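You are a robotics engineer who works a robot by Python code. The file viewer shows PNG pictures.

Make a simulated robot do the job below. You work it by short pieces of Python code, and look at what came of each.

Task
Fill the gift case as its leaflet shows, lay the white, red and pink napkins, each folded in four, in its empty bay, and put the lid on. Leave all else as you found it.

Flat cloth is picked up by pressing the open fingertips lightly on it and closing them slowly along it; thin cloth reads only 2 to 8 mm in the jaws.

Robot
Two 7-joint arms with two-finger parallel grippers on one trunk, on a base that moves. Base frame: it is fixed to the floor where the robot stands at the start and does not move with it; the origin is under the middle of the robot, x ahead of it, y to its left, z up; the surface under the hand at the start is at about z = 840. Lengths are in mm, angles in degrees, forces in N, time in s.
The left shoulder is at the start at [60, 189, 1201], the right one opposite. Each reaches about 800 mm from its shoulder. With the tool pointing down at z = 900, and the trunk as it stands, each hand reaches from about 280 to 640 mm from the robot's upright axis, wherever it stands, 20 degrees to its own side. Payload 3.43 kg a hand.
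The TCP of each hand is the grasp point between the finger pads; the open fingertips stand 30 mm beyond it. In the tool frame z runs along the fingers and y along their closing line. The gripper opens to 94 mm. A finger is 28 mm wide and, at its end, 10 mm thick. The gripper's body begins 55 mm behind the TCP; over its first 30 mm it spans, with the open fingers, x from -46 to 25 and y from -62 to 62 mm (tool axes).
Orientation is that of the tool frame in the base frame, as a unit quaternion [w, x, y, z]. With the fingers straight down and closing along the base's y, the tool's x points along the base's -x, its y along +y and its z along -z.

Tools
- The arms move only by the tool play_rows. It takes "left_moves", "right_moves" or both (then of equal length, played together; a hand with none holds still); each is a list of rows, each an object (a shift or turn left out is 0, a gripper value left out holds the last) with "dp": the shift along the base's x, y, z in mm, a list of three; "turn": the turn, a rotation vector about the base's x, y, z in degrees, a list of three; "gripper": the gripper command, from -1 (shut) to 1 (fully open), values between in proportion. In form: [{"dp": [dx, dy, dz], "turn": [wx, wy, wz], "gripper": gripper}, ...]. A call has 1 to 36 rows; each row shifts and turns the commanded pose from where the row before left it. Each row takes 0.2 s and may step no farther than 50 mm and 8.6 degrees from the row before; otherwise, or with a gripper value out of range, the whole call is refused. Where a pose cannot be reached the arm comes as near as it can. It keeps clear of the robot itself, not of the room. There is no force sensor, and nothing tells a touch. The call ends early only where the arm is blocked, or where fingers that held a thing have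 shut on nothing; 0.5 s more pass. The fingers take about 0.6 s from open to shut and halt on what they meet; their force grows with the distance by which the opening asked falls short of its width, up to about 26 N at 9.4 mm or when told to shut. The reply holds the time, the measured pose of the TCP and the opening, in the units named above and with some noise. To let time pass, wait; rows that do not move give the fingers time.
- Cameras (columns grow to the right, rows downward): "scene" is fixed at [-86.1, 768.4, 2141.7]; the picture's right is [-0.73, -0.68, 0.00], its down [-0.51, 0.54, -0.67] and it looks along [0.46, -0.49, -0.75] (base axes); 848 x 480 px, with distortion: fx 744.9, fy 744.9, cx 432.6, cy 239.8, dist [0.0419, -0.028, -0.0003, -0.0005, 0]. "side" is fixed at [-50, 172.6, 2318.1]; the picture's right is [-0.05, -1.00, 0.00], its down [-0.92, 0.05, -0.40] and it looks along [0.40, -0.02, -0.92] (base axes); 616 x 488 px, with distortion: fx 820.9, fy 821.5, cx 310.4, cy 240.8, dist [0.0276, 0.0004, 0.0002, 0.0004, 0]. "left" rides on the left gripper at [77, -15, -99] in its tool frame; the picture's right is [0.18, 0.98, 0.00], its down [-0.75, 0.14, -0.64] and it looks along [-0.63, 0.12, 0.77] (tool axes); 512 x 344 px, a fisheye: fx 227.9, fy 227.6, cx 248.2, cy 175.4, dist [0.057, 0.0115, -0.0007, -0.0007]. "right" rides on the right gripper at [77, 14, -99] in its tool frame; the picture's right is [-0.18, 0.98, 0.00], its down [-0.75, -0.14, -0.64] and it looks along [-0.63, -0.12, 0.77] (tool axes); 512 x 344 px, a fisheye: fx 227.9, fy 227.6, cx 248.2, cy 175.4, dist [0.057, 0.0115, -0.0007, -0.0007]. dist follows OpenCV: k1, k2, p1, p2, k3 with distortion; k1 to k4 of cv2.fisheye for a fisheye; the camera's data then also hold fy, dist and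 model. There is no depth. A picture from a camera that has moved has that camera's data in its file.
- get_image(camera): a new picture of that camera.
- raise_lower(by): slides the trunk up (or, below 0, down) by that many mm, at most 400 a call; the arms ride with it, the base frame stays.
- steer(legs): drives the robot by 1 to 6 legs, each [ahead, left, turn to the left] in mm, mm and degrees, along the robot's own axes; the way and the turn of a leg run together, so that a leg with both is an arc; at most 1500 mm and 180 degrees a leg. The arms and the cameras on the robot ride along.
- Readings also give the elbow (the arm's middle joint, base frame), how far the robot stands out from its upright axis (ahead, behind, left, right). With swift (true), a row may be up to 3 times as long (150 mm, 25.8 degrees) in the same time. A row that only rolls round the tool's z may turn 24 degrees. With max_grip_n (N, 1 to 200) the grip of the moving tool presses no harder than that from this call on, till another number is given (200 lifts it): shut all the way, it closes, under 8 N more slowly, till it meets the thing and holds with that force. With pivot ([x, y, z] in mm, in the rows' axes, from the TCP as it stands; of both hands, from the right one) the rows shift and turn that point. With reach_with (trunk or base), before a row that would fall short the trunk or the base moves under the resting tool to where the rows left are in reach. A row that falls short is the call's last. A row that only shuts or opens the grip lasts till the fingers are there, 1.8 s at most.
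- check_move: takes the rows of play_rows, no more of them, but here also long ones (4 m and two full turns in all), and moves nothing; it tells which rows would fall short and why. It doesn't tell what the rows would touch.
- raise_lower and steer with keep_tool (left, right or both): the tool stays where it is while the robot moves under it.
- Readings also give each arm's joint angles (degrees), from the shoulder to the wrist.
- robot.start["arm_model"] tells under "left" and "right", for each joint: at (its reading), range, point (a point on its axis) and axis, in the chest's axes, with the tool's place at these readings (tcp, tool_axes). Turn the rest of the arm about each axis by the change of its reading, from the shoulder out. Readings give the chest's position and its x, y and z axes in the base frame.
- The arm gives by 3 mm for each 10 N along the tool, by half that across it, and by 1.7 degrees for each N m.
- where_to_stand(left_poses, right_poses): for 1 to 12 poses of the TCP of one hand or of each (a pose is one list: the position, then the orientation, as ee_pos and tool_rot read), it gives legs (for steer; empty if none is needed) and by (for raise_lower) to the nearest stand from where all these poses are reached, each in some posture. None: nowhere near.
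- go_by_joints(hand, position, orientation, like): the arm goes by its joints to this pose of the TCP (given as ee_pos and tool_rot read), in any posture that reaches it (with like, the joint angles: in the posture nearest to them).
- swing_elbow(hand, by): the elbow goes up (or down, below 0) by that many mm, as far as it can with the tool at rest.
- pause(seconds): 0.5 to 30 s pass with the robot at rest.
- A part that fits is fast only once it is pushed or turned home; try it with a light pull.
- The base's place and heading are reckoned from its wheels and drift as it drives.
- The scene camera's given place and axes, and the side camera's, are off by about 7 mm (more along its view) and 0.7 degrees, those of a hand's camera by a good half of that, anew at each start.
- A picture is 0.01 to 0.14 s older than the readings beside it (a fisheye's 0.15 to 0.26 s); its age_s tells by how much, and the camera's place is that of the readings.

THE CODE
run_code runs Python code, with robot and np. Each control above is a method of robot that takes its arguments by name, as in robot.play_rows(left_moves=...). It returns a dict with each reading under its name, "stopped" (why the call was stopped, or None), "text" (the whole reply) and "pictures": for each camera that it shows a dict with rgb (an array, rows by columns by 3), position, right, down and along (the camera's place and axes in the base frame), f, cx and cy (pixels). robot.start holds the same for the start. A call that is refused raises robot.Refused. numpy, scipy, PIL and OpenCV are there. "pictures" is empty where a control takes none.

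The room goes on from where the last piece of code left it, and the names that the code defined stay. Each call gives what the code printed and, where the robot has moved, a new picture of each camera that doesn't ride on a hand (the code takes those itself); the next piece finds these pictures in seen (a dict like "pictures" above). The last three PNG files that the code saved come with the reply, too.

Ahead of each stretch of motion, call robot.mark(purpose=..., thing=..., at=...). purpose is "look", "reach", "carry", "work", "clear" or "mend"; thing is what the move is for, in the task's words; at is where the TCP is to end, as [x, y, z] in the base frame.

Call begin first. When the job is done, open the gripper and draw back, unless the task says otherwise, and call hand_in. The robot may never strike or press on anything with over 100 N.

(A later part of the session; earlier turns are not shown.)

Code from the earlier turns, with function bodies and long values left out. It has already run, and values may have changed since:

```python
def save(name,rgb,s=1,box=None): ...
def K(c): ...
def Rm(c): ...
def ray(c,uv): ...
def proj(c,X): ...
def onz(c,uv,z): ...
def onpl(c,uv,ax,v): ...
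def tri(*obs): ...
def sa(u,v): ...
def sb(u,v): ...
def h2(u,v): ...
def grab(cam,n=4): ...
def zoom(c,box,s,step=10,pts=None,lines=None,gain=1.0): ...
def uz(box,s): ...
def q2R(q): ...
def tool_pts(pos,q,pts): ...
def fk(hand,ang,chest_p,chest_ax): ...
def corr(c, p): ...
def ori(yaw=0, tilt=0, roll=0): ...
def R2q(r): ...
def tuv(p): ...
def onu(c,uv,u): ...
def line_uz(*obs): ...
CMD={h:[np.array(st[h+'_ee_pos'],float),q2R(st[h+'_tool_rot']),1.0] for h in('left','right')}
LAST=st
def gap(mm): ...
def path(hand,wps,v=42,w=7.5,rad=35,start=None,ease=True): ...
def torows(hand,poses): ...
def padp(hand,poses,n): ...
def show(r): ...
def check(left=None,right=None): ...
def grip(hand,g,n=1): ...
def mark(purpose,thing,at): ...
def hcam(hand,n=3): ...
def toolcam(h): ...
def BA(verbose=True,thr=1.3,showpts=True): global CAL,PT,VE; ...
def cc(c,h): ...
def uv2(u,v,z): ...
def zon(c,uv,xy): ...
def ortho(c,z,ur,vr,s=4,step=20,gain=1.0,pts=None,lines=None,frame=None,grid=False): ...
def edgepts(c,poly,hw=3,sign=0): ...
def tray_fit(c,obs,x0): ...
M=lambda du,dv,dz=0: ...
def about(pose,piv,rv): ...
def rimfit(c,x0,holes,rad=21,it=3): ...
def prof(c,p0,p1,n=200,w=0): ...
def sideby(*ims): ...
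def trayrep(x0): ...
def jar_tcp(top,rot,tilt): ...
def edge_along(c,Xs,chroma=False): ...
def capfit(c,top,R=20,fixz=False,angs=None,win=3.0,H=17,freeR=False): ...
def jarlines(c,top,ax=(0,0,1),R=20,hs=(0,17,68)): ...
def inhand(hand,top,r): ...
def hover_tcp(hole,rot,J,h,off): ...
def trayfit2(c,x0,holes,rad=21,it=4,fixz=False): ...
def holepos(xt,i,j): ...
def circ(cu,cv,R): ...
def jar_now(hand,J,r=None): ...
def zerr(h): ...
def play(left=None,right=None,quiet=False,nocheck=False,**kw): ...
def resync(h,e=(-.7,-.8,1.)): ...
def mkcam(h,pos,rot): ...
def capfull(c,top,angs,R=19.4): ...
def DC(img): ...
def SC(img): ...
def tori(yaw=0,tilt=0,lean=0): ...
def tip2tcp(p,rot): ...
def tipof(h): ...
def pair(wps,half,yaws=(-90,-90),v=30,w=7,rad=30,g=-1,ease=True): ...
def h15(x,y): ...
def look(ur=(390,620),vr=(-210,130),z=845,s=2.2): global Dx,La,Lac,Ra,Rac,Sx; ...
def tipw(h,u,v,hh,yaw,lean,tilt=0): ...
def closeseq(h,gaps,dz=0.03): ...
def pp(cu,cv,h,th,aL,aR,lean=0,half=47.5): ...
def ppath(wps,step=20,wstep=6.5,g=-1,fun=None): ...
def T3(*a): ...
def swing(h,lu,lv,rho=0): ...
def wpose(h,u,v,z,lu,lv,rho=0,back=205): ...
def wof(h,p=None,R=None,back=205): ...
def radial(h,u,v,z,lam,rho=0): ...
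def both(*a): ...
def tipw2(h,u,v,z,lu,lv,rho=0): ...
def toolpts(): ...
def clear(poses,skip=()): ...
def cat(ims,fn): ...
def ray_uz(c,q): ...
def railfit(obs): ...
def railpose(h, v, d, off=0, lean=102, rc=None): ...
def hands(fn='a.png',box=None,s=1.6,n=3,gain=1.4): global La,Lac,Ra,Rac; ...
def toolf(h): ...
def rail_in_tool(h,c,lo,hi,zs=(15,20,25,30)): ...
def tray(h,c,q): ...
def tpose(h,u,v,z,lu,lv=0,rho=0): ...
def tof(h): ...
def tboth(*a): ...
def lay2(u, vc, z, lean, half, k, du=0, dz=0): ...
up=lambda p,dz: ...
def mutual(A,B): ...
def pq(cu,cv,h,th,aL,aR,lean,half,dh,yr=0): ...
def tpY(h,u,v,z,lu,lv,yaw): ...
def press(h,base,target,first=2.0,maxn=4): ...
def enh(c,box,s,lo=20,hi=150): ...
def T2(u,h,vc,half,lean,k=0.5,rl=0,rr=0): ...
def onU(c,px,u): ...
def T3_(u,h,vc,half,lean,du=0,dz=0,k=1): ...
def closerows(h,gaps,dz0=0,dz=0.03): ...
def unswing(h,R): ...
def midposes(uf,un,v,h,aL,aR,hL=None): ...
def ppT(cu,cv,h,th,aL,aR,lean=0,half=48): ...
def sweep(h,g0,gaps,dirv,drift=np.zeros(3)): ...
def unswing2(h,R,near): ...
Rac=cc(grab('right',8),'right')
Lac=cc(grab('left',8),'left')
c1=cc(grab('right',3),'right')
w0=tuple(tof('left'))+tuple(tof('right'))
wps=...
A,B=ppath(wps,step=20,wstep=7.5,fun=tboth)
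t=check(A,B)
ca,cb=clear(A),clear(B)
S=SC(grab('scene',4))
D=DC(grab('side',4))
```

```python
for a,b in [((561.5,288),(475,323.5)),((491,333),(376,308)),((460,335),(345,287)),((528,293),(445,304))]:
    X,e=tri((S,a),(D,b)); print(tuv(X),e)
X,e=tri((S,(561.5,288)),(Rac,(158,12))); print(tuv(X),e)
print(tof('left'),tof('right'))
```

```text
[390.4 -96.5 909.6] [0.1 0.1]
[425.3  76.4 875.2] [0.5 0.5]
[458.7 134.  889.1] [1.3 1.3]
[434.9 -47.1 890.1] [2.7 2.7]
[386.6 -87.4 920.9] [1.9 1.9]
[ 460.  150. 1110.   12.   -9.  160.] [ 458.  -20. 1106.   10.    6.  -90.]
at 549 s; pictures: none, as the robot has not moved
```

```python
def W_(u,h,half,lean,vc=60,rl=165,dl=0):
    return (u+dl,vc+half,840+h+4,lean+1,-8,rl, u,vc-half,840+h,lean,5,-90)
w0=tuple(tof('left'))+tuple(tof('right'))
wps=[w0,W_(456,232,92,11,62,162),W_(498,190,93,18),W_(556,132,93,24),W_(610,78,93,24),W_(660,26,93,22)]
A,B=ppath(wps,step=20,wstep=7.5,fun=tboth)
t=check(A,B); print(len(A),t); print(mutual(A,B)); ca,cb=clear(A),clear(B); print(ca,cb)
```

```text
20 every row is in reach
[48, 53, 57, 59, 60, 61, 61, 61, 61, 61, 61, 61, 61, 61, 61, 61, 61, 61, 61, 61]
{'shelf': (35, 13), 'leaflet': (44, 0), 'wshelf': (165, 9), 'wall': (410, 0), 'case': (131, 13), 'jars': (129, 11), 'table': (21, 19)} {'shelf': (33, 13), 'leaflet': (56, 12), 'wshelf': (372, 0), 'wall': (234, 19), 'case': (115, 15), 'jars': (218, 14), 'table': (19, 19)}
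at 549 s; pictures: scene, side
```

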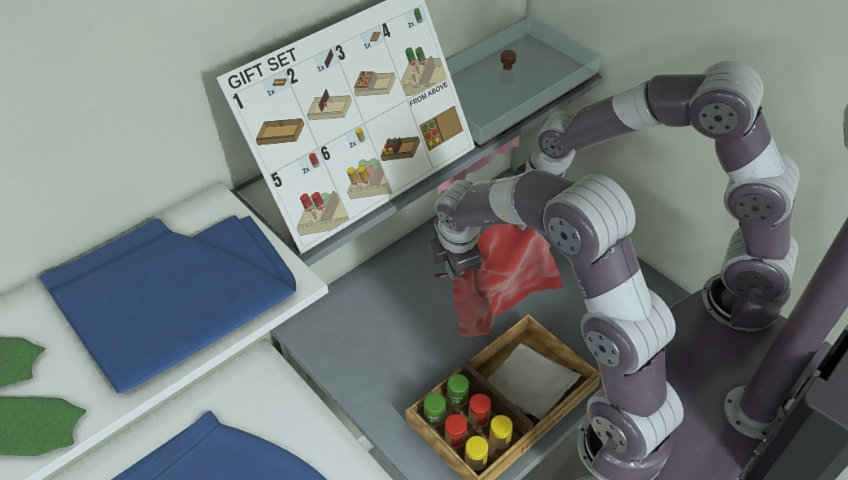

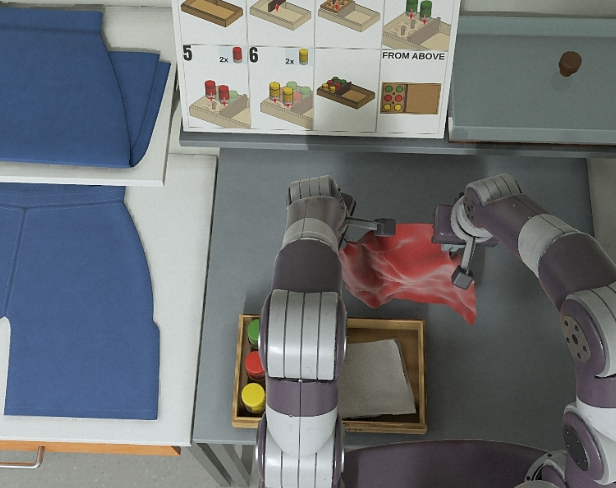

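```python
mark('work','red napkin',B[-1][0])
r=play(A,B,max_grip_n=25)
hands('a.png')
S=SC(grab('scene',4)); D=DC(grab('side',4))
cat([ortho(D,843,(400,740),(-130,230),s=2.6,gain=1.2),ortho(S,843,(400,740),(-130,230),s=2.6,gain=1.2)],'b.png')
```

```text
left [661.   95.9 897.3] err [ 0.9 -0.6 -0. ] [ 0.   0.1 -0.1] gap 1.8 J [-6.3, 71.8, 3.4, 61.3, 20.6, 21.3, 58.2] elb [371.1, 154.0, 1258.9]
right [643.2 -94.  894.1] err [0.5 1.3 0.4] [ 0.2  0.1 -0. ] gap 2.2 J [-9.5, 70.5, 1.0, 69.3, -2.3, 16.6, 16.9] elb [366.9, -136.9, 1273.1]
t 554.5 chest [3.7, 0.1, 1202.1] stopped None
at 555 s; pictures: scene, side, a.png, b.png
```

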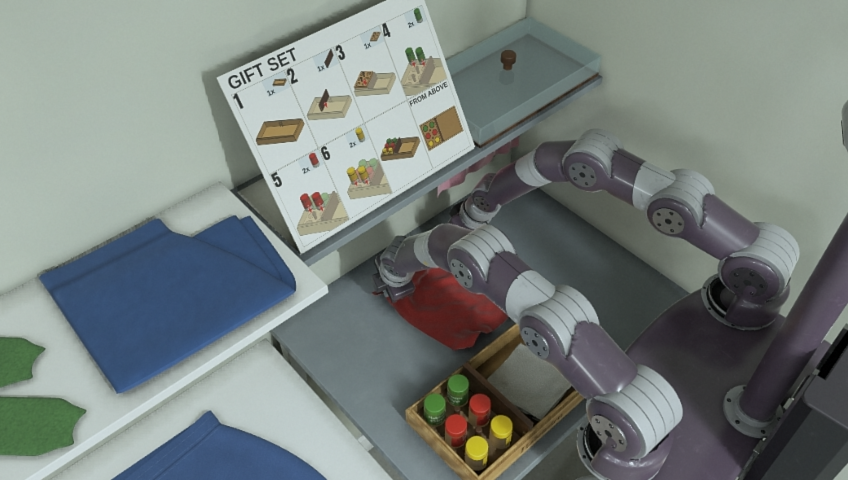

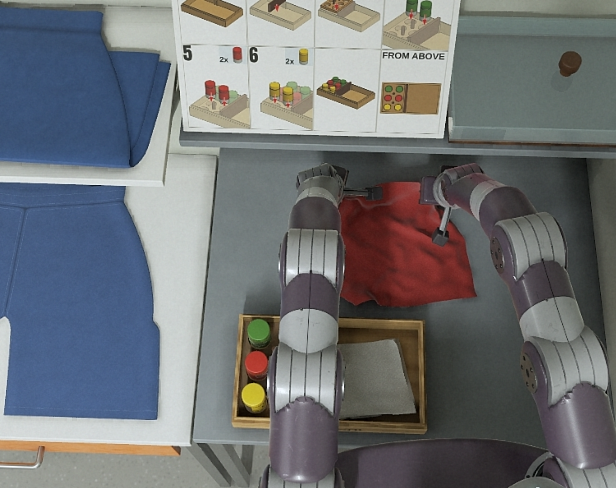

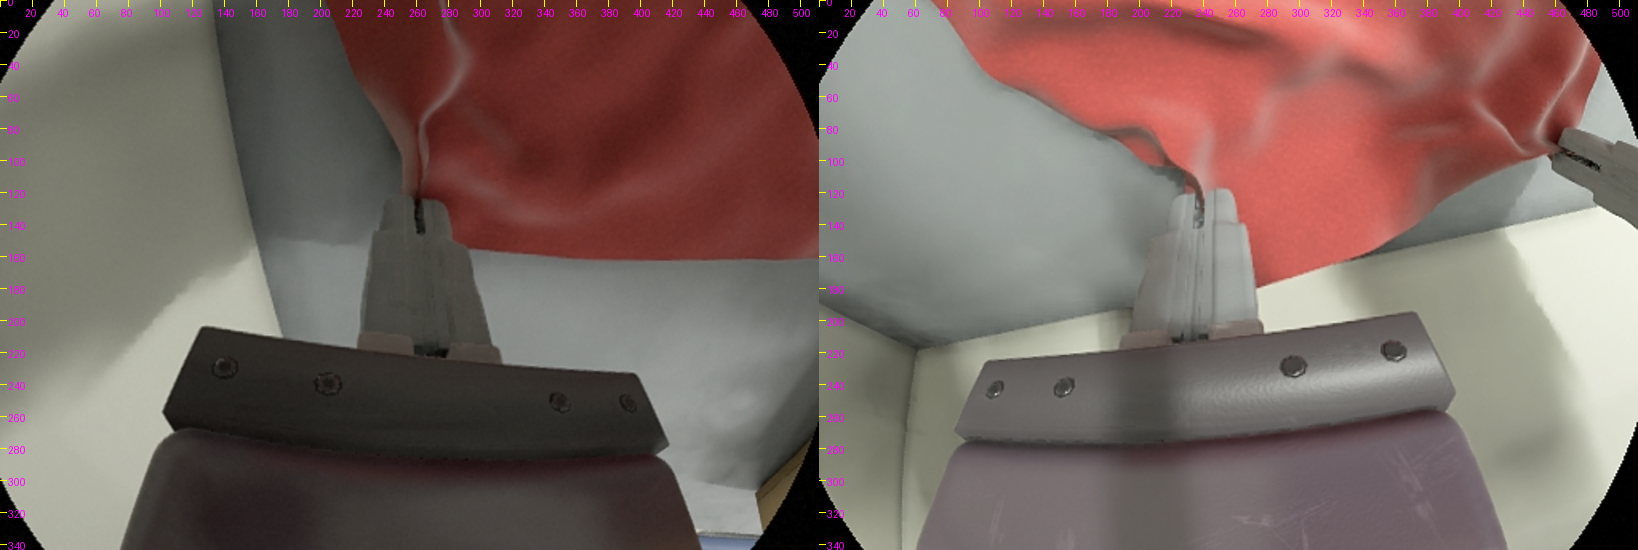

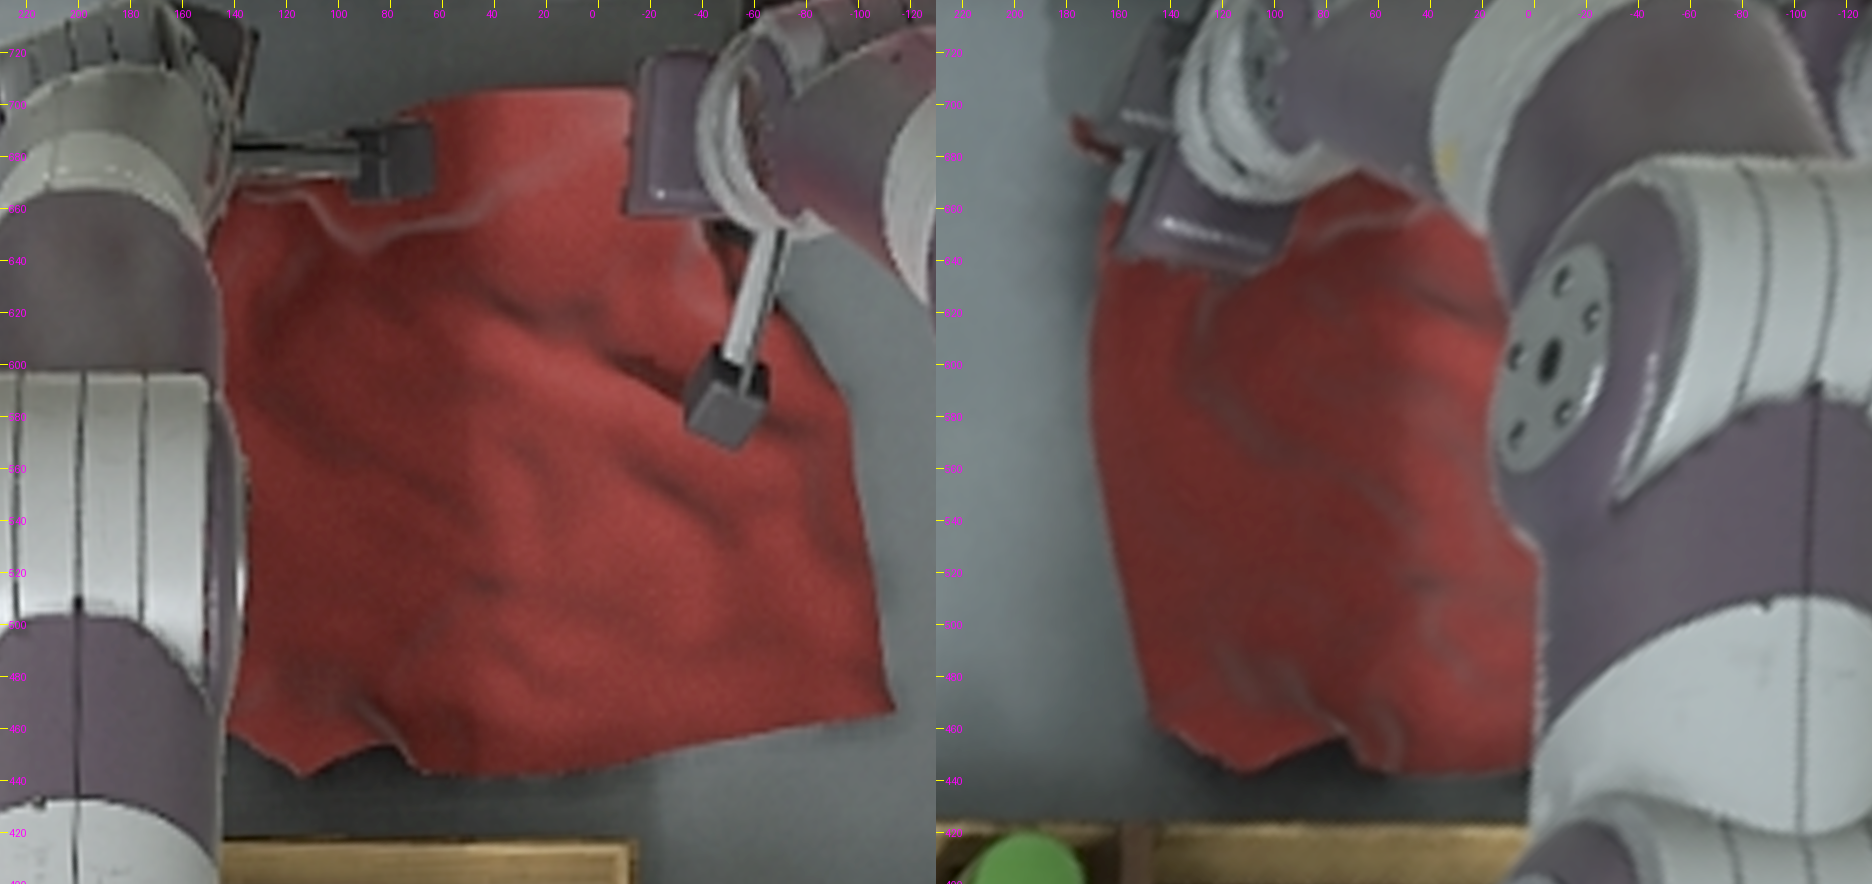

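```python
w0=tuple(tof('left'))+tuple(tof('right'))
A,B=ppath([w0,W_(664,10,94,20)],step=12,fun=tboth)
pl,Rl,_=A[-1]; pr,Rr,_=B[-1]
A+=[(pl,Rl,gap(12)),(pl,Rl,gap(22))]; B+=[(pr,Rr,gap(12)),(pr,Rr,gap(22))]
w1=W_(664,10,94,20)
A2,B2=ppath([w1,(652,160,885,20,-7,160, 652,-40,882,19,4,-88),(600,200,935,12,-3,120, 600,-75,930,12,2,-55),(562,215,945,4,0,70, 562,-100,940,4,0,-15)],step=22,wstep=7.5,g=gap(26),fun=tboth)
t=check(A+A2,B+B2); print(len(A),len(A2),t); print(mutual(A+A2,B+B2)); ca,cb=clear(A+A2),clear(B+B2); print(ca,cb)
```

```text
5 17 every row is in reach
[61, 62, 62, 62, 62, 63, 64, 69, 80, 95, 111, 126, 136, 141, 147, 154, 162, 171, 181, 192, 193, 194]
{'shelf': (5, 18), 'leaflet': (20, 18), 'wshelf': (138, 18), 'wall': (411, 0), 'case': (144, 21), 'jars': (143, 13), 'table': (5, 2)} {'shelf': (10, 18), 'leaflet': (52, 15), 'wshelf': (423, 7), 'wall': (141, 21), 'case': (131, 0), 'jars': (235, 0), 'table': (3, 2)}
at 555 s; pictures: scene, side
```

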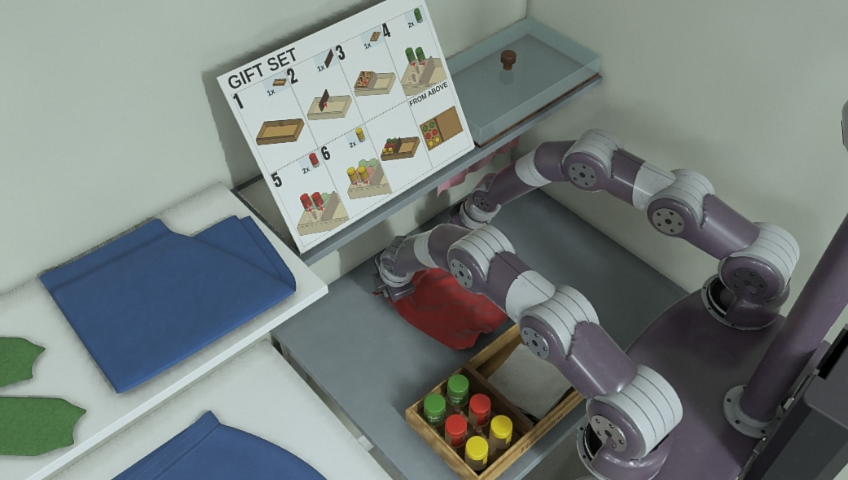

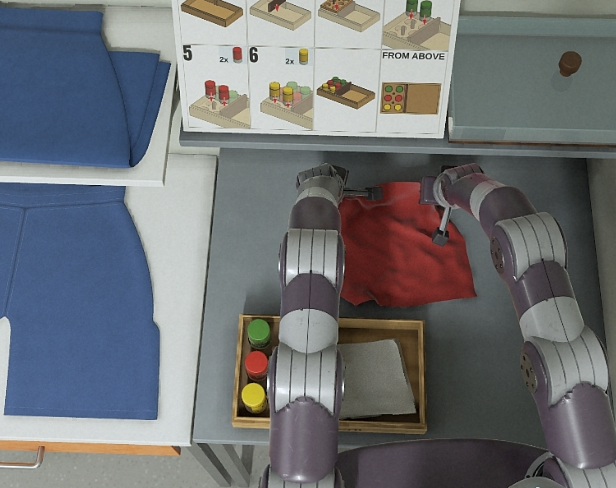

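```python
A2,B2=ppath([w1,(654,160,882,20,-7,152, 654,-40,880,19,4,-84),(610,192,902,13,-3,90, 610,-72,898,13,2,-48),(568,190,900,3,0,3, 572,-95,895,3,0,0)],step=22,wstep=7.6,g=gap(28),fun=tboth)
t=check(A+A2,B+B2); print(len(A),len(A2),t); print(mutual(A+A2,B+B2)); ca,cb=clear(A+A2),clear(B+B2); print(ca,cb)
if 'every row' in t and min(ca['shelf'][0],cb['shelf'][0])>20:
    mark('clear','red napkin',B[-1][0]); r=play(A,B,max_grip_n=25)
    mark('reach','red napkin',B2[-1][0]); r=play(A2,B2,max_grip_n=25)
    hands('a.png')
    S=SC(grab('scene',4)); D=DC(grab('side',4))
    cat([ortho(D,843,(400,740),(-130,230),s=2.6,gain=1.2),ortho(S,843,(400,740),(-130,230),s=2.6,gain=1.2)],'b.png')
    cat([ortho(Lac,843,(400,740),(-130,230),s=2.6,gain=1.2),ortho(Rac,843,(400,740),(-130,230),s=2.6,gain=1.2)],'c.png')
```

```text
5 26 every row is in reach
[61, 62, 62, 62, 62, 62, 63, 68, 77, 90, 102, 106, 110, 116, 121, 127, 133, 139, 138, 136, 136, 136, 138, 141, 146, 152, 159, 168, 177, 186, 189]
{'shelf': (47, 17), 'leaflet': (62, 17), 'wshelf': (165, 16), 'wall': (411, 0), 'case': (126, 20), 'jars': (120, 20), 'table': (5, 2)} {'shelf': (51, 16), 'leaflet': (78, 14), 'wshelf': (424, 7), 'wall': (149, 27), 'case': (131, 0), 'jars': (235, 0), 'table': (3, 2)}
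left [666.2  96.5 881.9] err [ 1.1 -0.6  0.2] [-0.2  0.1  0. ] gap 21.8 J [-6.2, 77.0, 1.2, 55.7, 17.7, 25.8, 61.3] elb [375.0, 155.0, 1237.0]
right [646.9 -95.1 879. ] err [-0.7  1.7  0.9] [-0.   0.1 -0.1] gap 22.2 J [-9.2, 74.6, -0.2, 64.5, -0.7, 20.4, 15.1] elb [370.9, -139.1, 1253.9]
t 556.2 chest [3.7, 0.1, 1202.1] stopped None
left [583.1 136.  930.5] err [ 1.5 -0.9  0.5] [0.1 0.1 0. ] gap 27.8 J [-5.8, 60.8, 7.2, 67.8, -0.2, 41.2, -86.3] elb [357.1, 158.0, 1307.0]
right [ 559.  -145.8  926. ] err [-0.2  1.5  1. ] [-0.1  0.2 -0.1] gap 28.3 J [-5.2, 59.7, 3.0, 79.3, -1.0, 35.1, -78.7] elb [353.0, -161.9, 1323.9]
t 562.0 chest [3.4, 0.0, 1202.1] stopped None
at 562 s; pictures: scene, side, a.png, b.png, c.png
```

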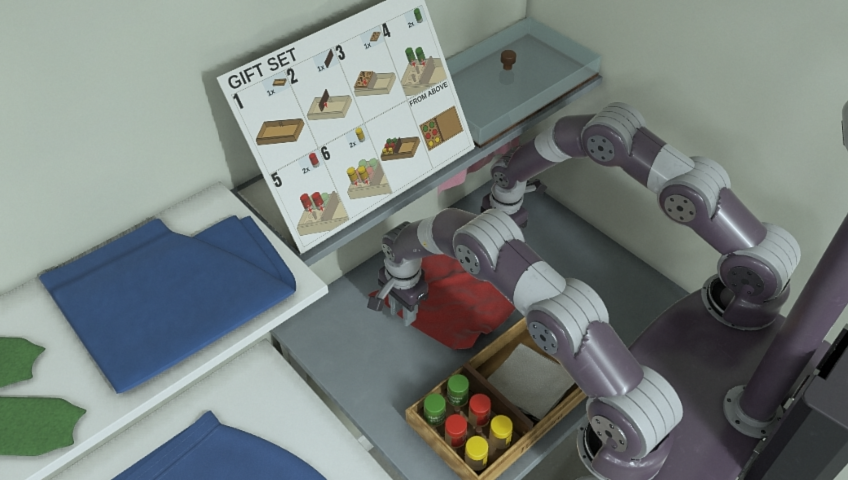

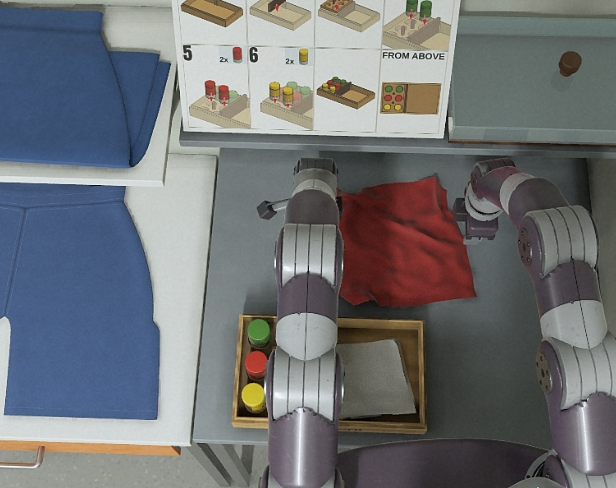

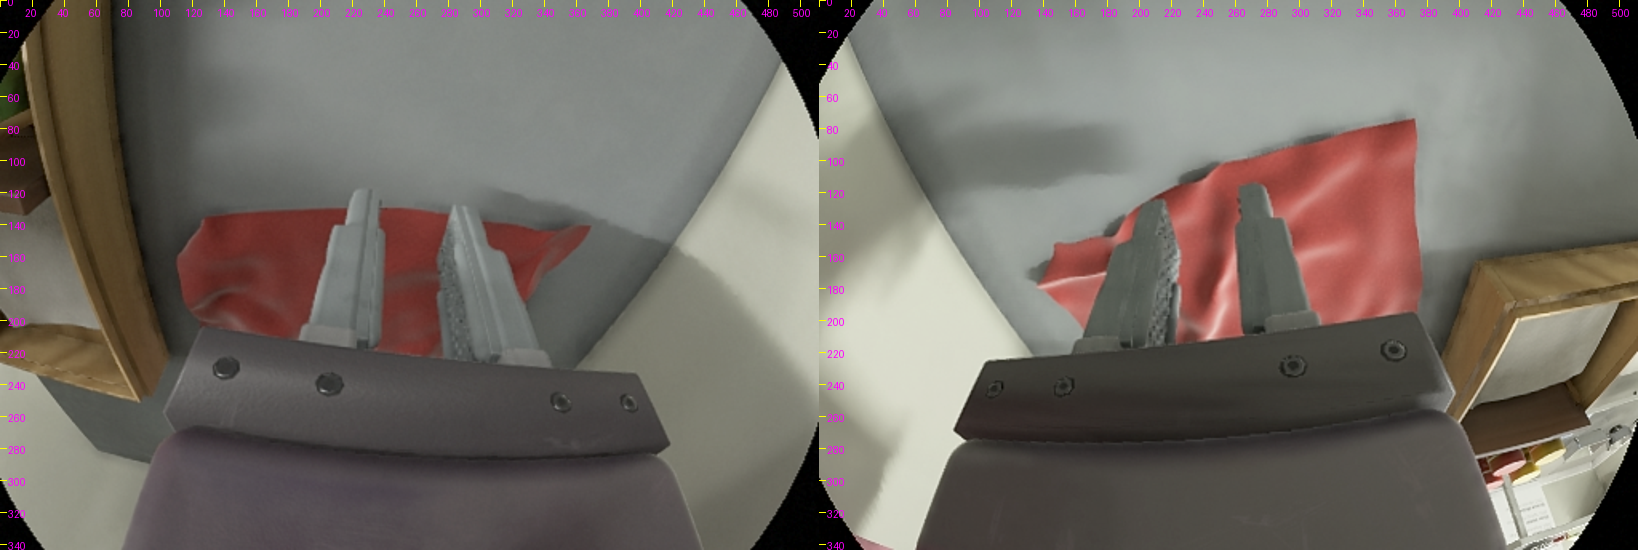

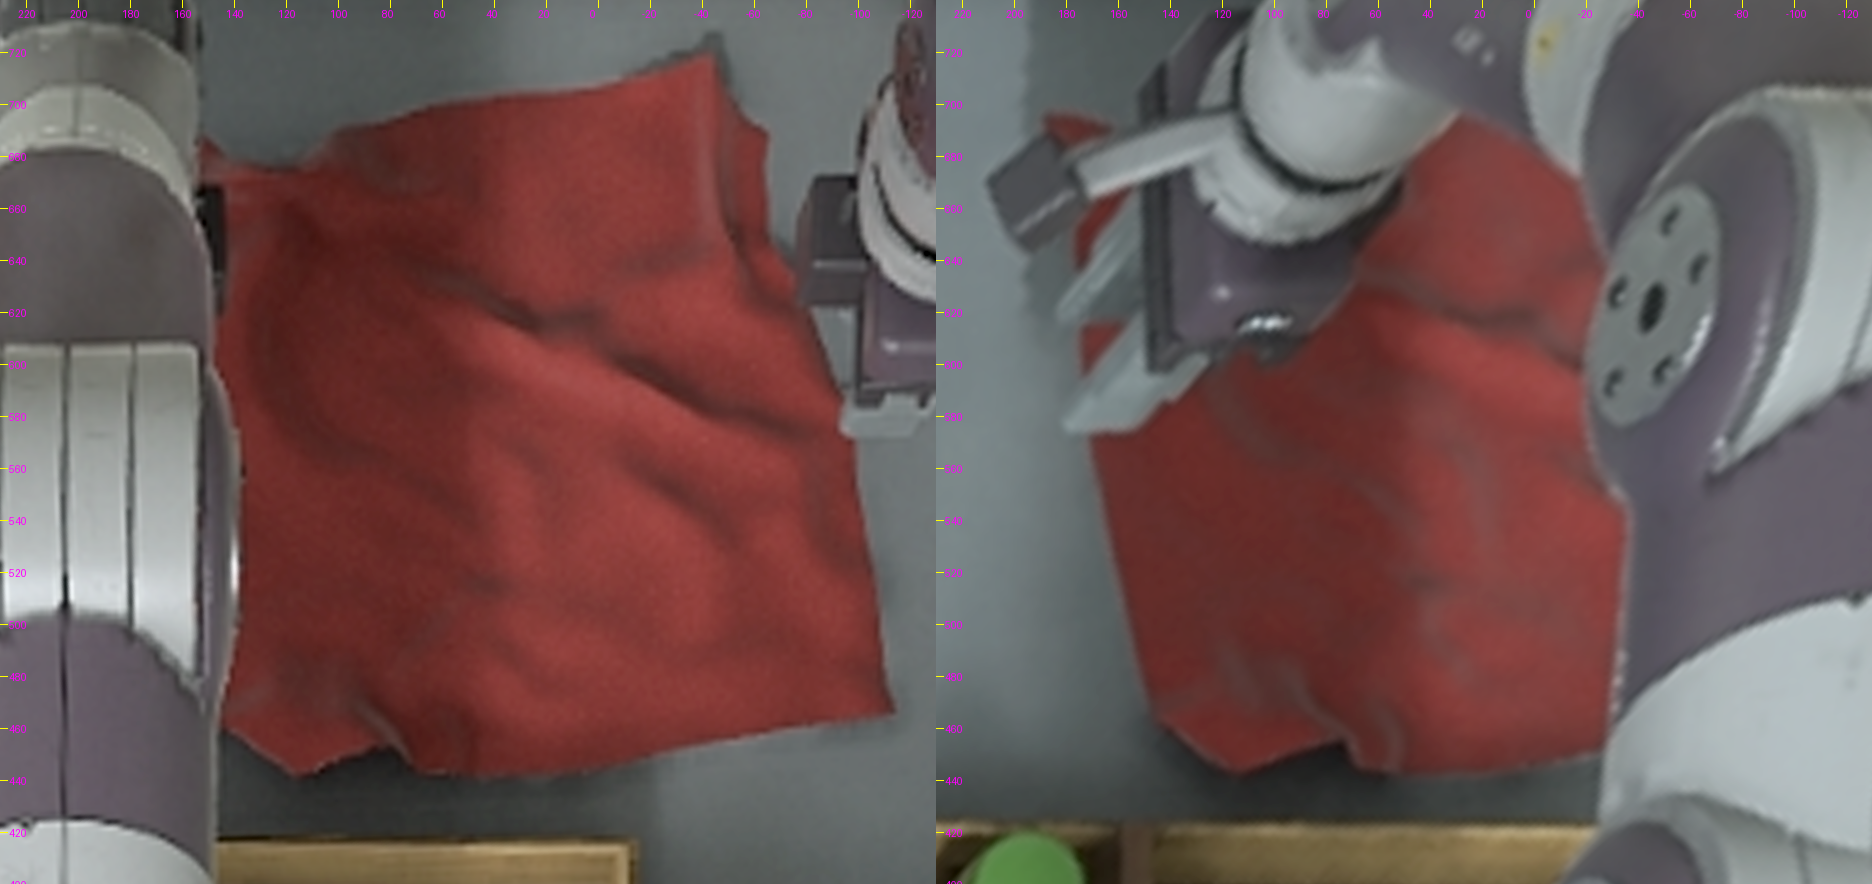

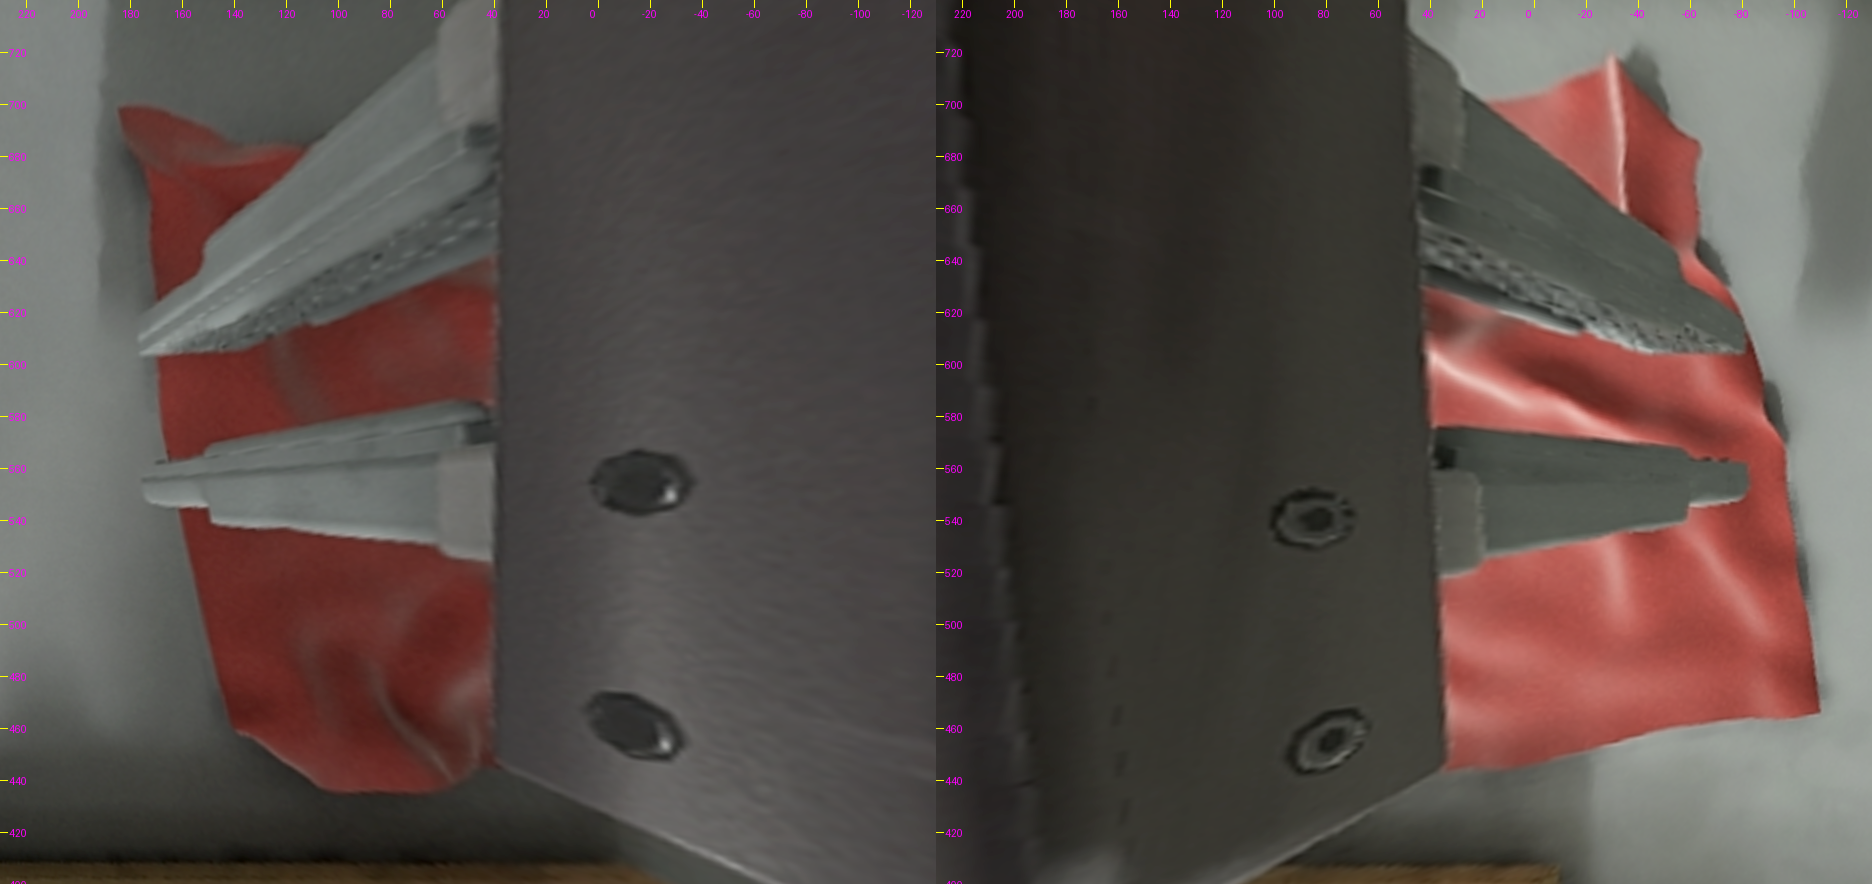

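```python
Lac=cc(grab('left',12),'left'); Rac=cc(grab('right',12),'right'); S=SC(grab('scene',10))
cat([enh(Lac,(100,120,170,205),9,20,130),enh(Rac,(125,125,200,205),9,30,220),enh(S,(435,315,495,360),9,20,120)],'b.png')
```

```text
at 562 s; pictures: b.png
```

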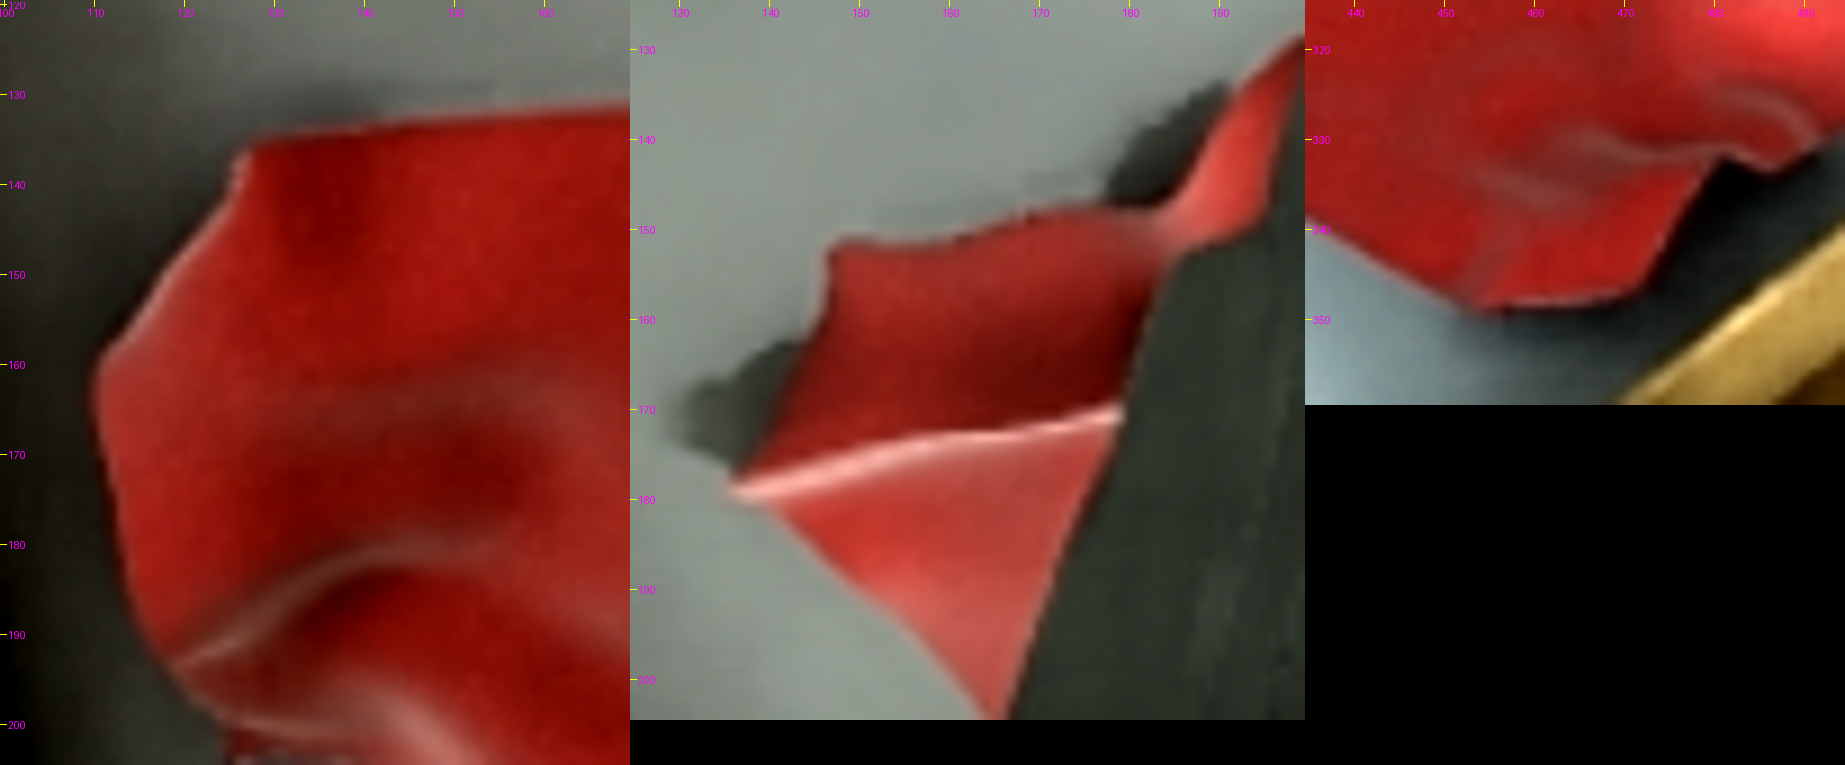

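```python
D=DC(grab('side',10))
print('D1',*[np.round(x,1) for x in (lambda X,e:(tuv(X),e))(*tri((S,(453,349)),(Lac,(127,136))))])
print('D2',*[np.round(x,1) for x in (lambda X,e:(tuv(X),e))(*tri((S,(471.5,347)),(Lac,(110,161))))])
print('D2 side',*[np.round(x,1) for x in (lambda X,e:(tuv(X),e))(*tri((D,(354.5,306)),(Lac,(110,161))))])
print('Bridge',*[np.round(x,1) for x in (lambda X,e:(tuv(X),e))(*tri((D,(436.5,176)),(Rac,(135.5,178.5))))])
print('B1',*[np.round(x,1) for x in (lambda X,e:(tuv(X),e))(*tri((D,(446,191)),(Rac,(146.5,151))))])
print('C',*[np.round(x,1) for x in (lambda X,e:(tuv(X),e))(*tri((D,(476,297)),(Rac,(372,74))))])
cat([enh(D,(415,165,480,240),10,20,150),enh(D,(330,270,400,320),10,20,150)],'b.png')
```

```text
D1 [462.  146.9 849.6] [2.2 2.2]
D2 [440.2 114.7 850.1] [2.8 2.8]
D2 side [439.  113.3 850.1] [2.3 2.3]
Bridge [708.  -42.9 858.5] [3.3 3.3]
B1 [686.4 -64.4 841.9] [0.7 0.7]
C [ 465.2 -111.7  843.7] [1.9 1.9]
at 562 s; pictures: b.png
```

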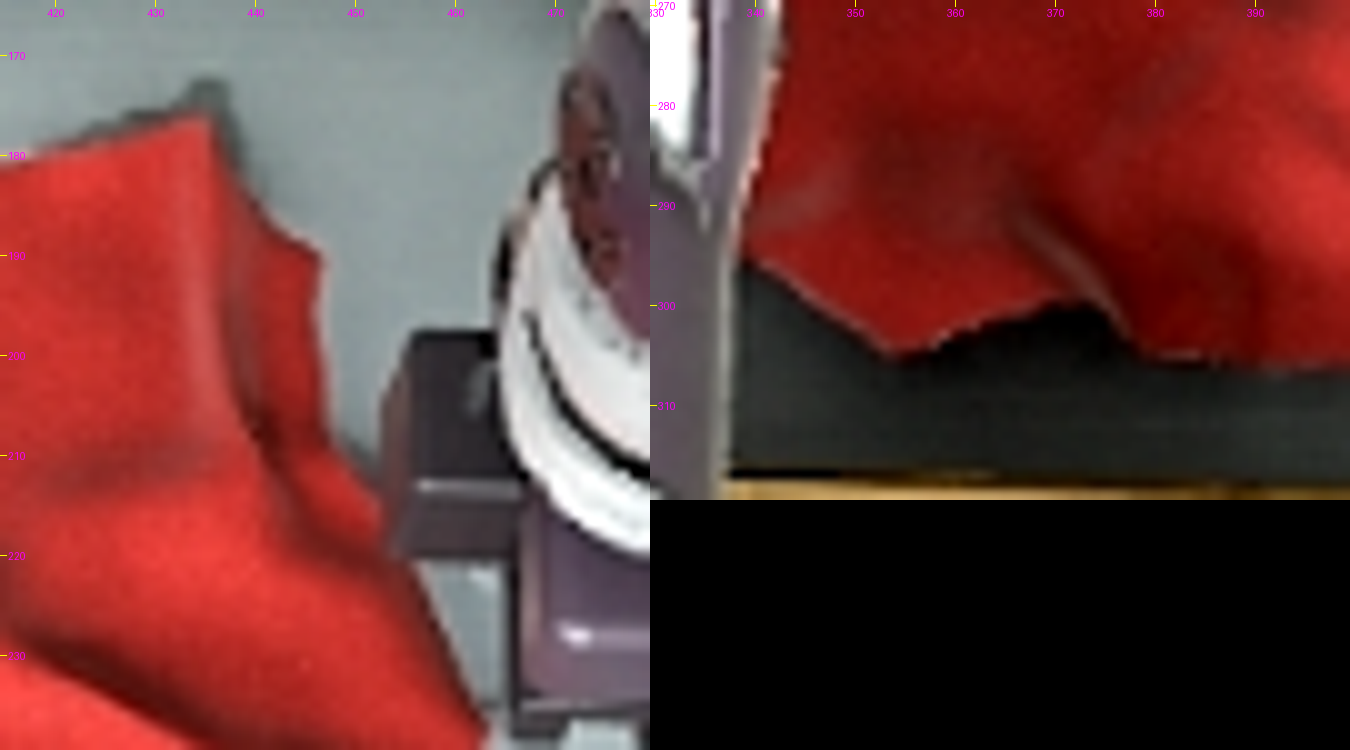

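```python
w0=tuple(tof('left'))+tuple(tof('right'))
A,B=ppath([w0,(565,153,875,0,0,4, 582,-73,872,0,0,5),(565,147,848,0,0,4, 584,-69,844,0,0,5)],step=16,g=gap(30),fun=tboth)
t=check(A,B); print(len(A),t); print(mutual(A,B)); ca,cb=clear(A),clear(B); print(ca,cb)
if 'every row' in t and min(ca['shelf'][0],cb['shelf'][0])>20:
    mark('reach','red napkin',B[-1][0]); r=play(A,B,max_grip_n=25)
    bl,br=zerr('left'),zerr('right'); print(bl,br)
    hands('a.png')
```

```text
7 every row is in reach
[181, 160, 143, 132, 125, 121, 121]
{'shelf': (53, 0), 'leaflet': (68, 0), 'wshelf': (182, 0), 'wall': (438, 6), 'case': (103, 6), 'jars': (113, 6), 'table': (8, 6)} {'shelf': (57, 0), 'leaflet': (84, 0), 'wshelf': (436, 3), 'wall': (154, 0), 'case': (118, 6), 'jars': (243, 6), 'table': (4, 6)}
left [577.4  93.6 879. ] err [ 1.2 -0.6  1. ] [ 0.   0.  -0.1] gap 30.7 J [-10.5, 70.2, 6.4, 60.0, -0.1, 43.2, -80.9] elb [367.0, 132.0, 1259.1]
right [ 574.9 -120.9  874.7] err [-0.2  1.7  0.7] [-0.1  0.1 -0. ] gap 28.3 J [-7.6, 72.3, 0.9, 65.9, -0.2, 40.9, -81.9] elb [370.1, -146.8, 1263.0]
t 563.9 chest [3.6, -0.1, 1202.1] stopped None
1.0 0.7000000000000455
at 564 s; pictures: scene, side, a.png
```

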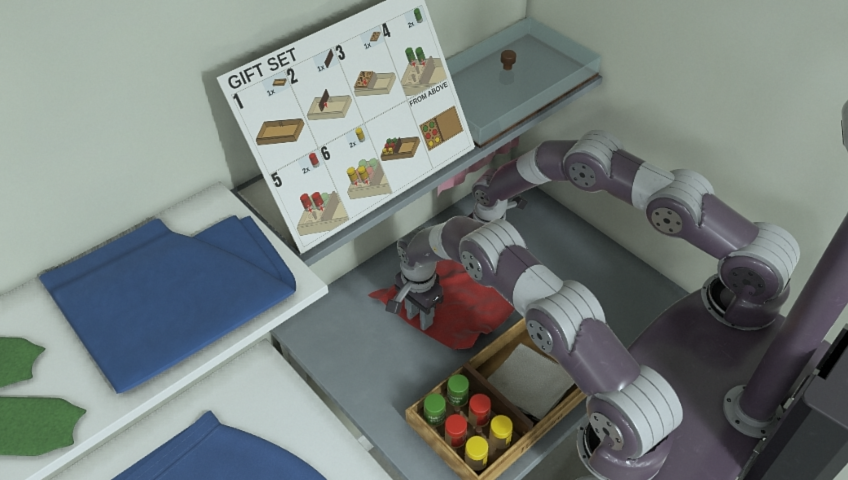

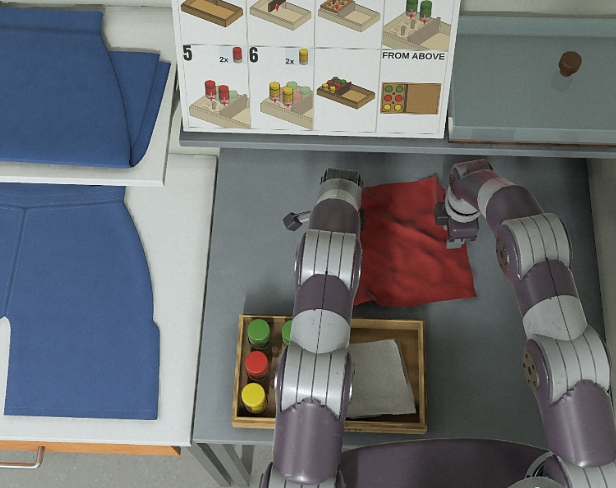

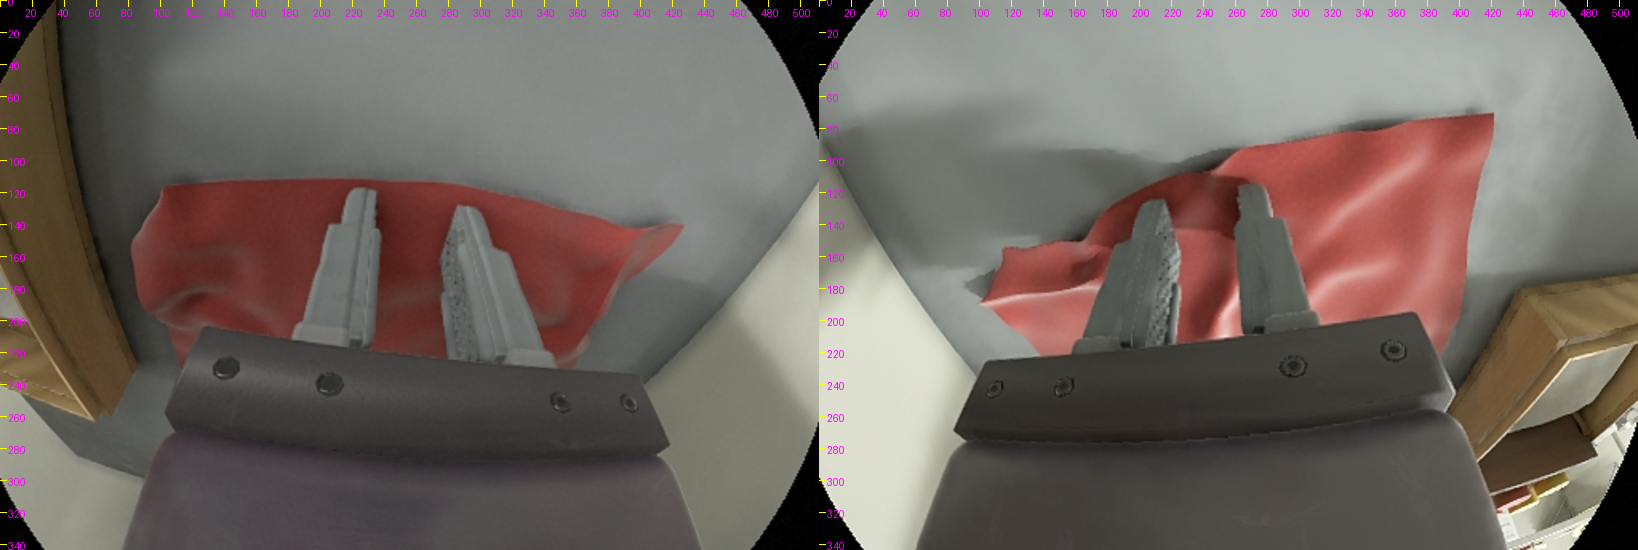

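```python
def press2(bl,br,target,fl,fr,maxn=3):
    d={'left':fl,'right':fr}; base={'left':bl,'right':br}
    for i in range(maxn):
        rows={h:[(CMD[h][0]+np.array([0,0,-d[h]]),CMD[h][1],CMD[h][2])] for h in d}
        play(rows['left'],rows['right'],quiet=True,max_grip_n=25)
        for h in d:
            e=zerr(h)-base[h]; print(h,np.round(tof(h)[2],1),'over',round(e,2))
            d[h]=0 if e>=target-0.4 else ((target-e)*1.15 if e>0.45 else 1.8)
        if max(d.values())==0: break
mark('reach','red napkin',CMD['right'][0]+np.array([0,0,-6]))
press2(bl,br,1.3,6.0,6.3)
```

```text
left 842.0 over 1.2
right 837.7 over 1.0
at 565 s; pictures: scene, side
```

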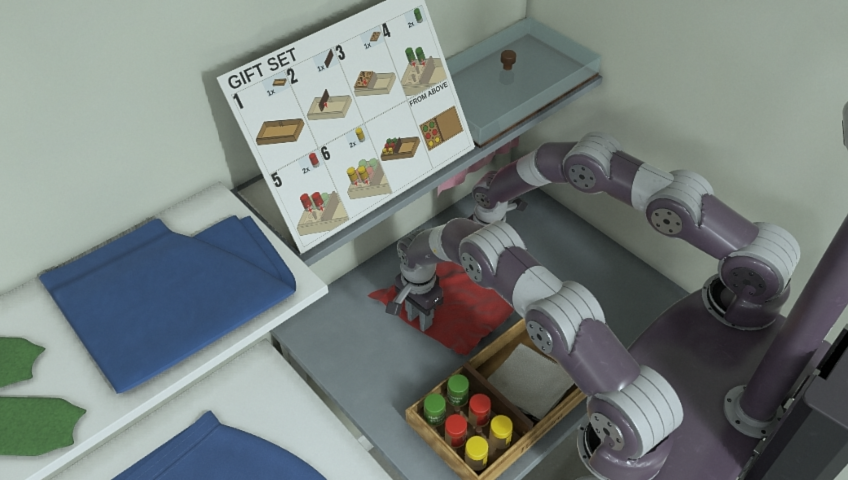

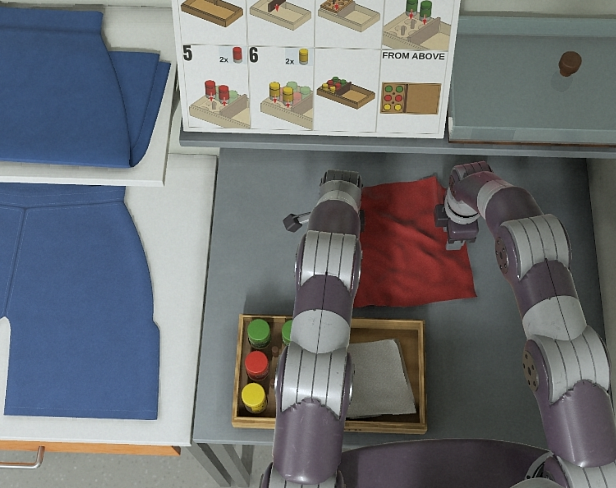

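```python
hands('c.png')
gs=[26,21,16,11,-1,-1]
r=play(closerows('left',gs,-0.1),closerows('right',gs,-0.2),max_grip_n=25)
hands('a.png')
```

```text
left [577.1  93.7 874.3] err [ 0.9 -0.5  2.5] [ 0.2 -0.3 -0.1] gap 8.3 J [-10.5, 70.9, 6.6, 59.5, -0.2, 42.7, -80.6] elb [367.1, 132.1, 1254.8]
right [ 574.5 -121.4  869.3] err [-0.6  1.2  1.9] [-0.2  0.  -0. ] gap 2.6 J [-7.6, 73.2, 1.0, 65.1, -0.3, 40.6, -81.9] elb [371.0, -147.0, 1257.9]
t 572.0 chest [2.7, 0.2, 1202.0] stopped None
at 572 s; pictures: scene, side, c.png, a.png
```

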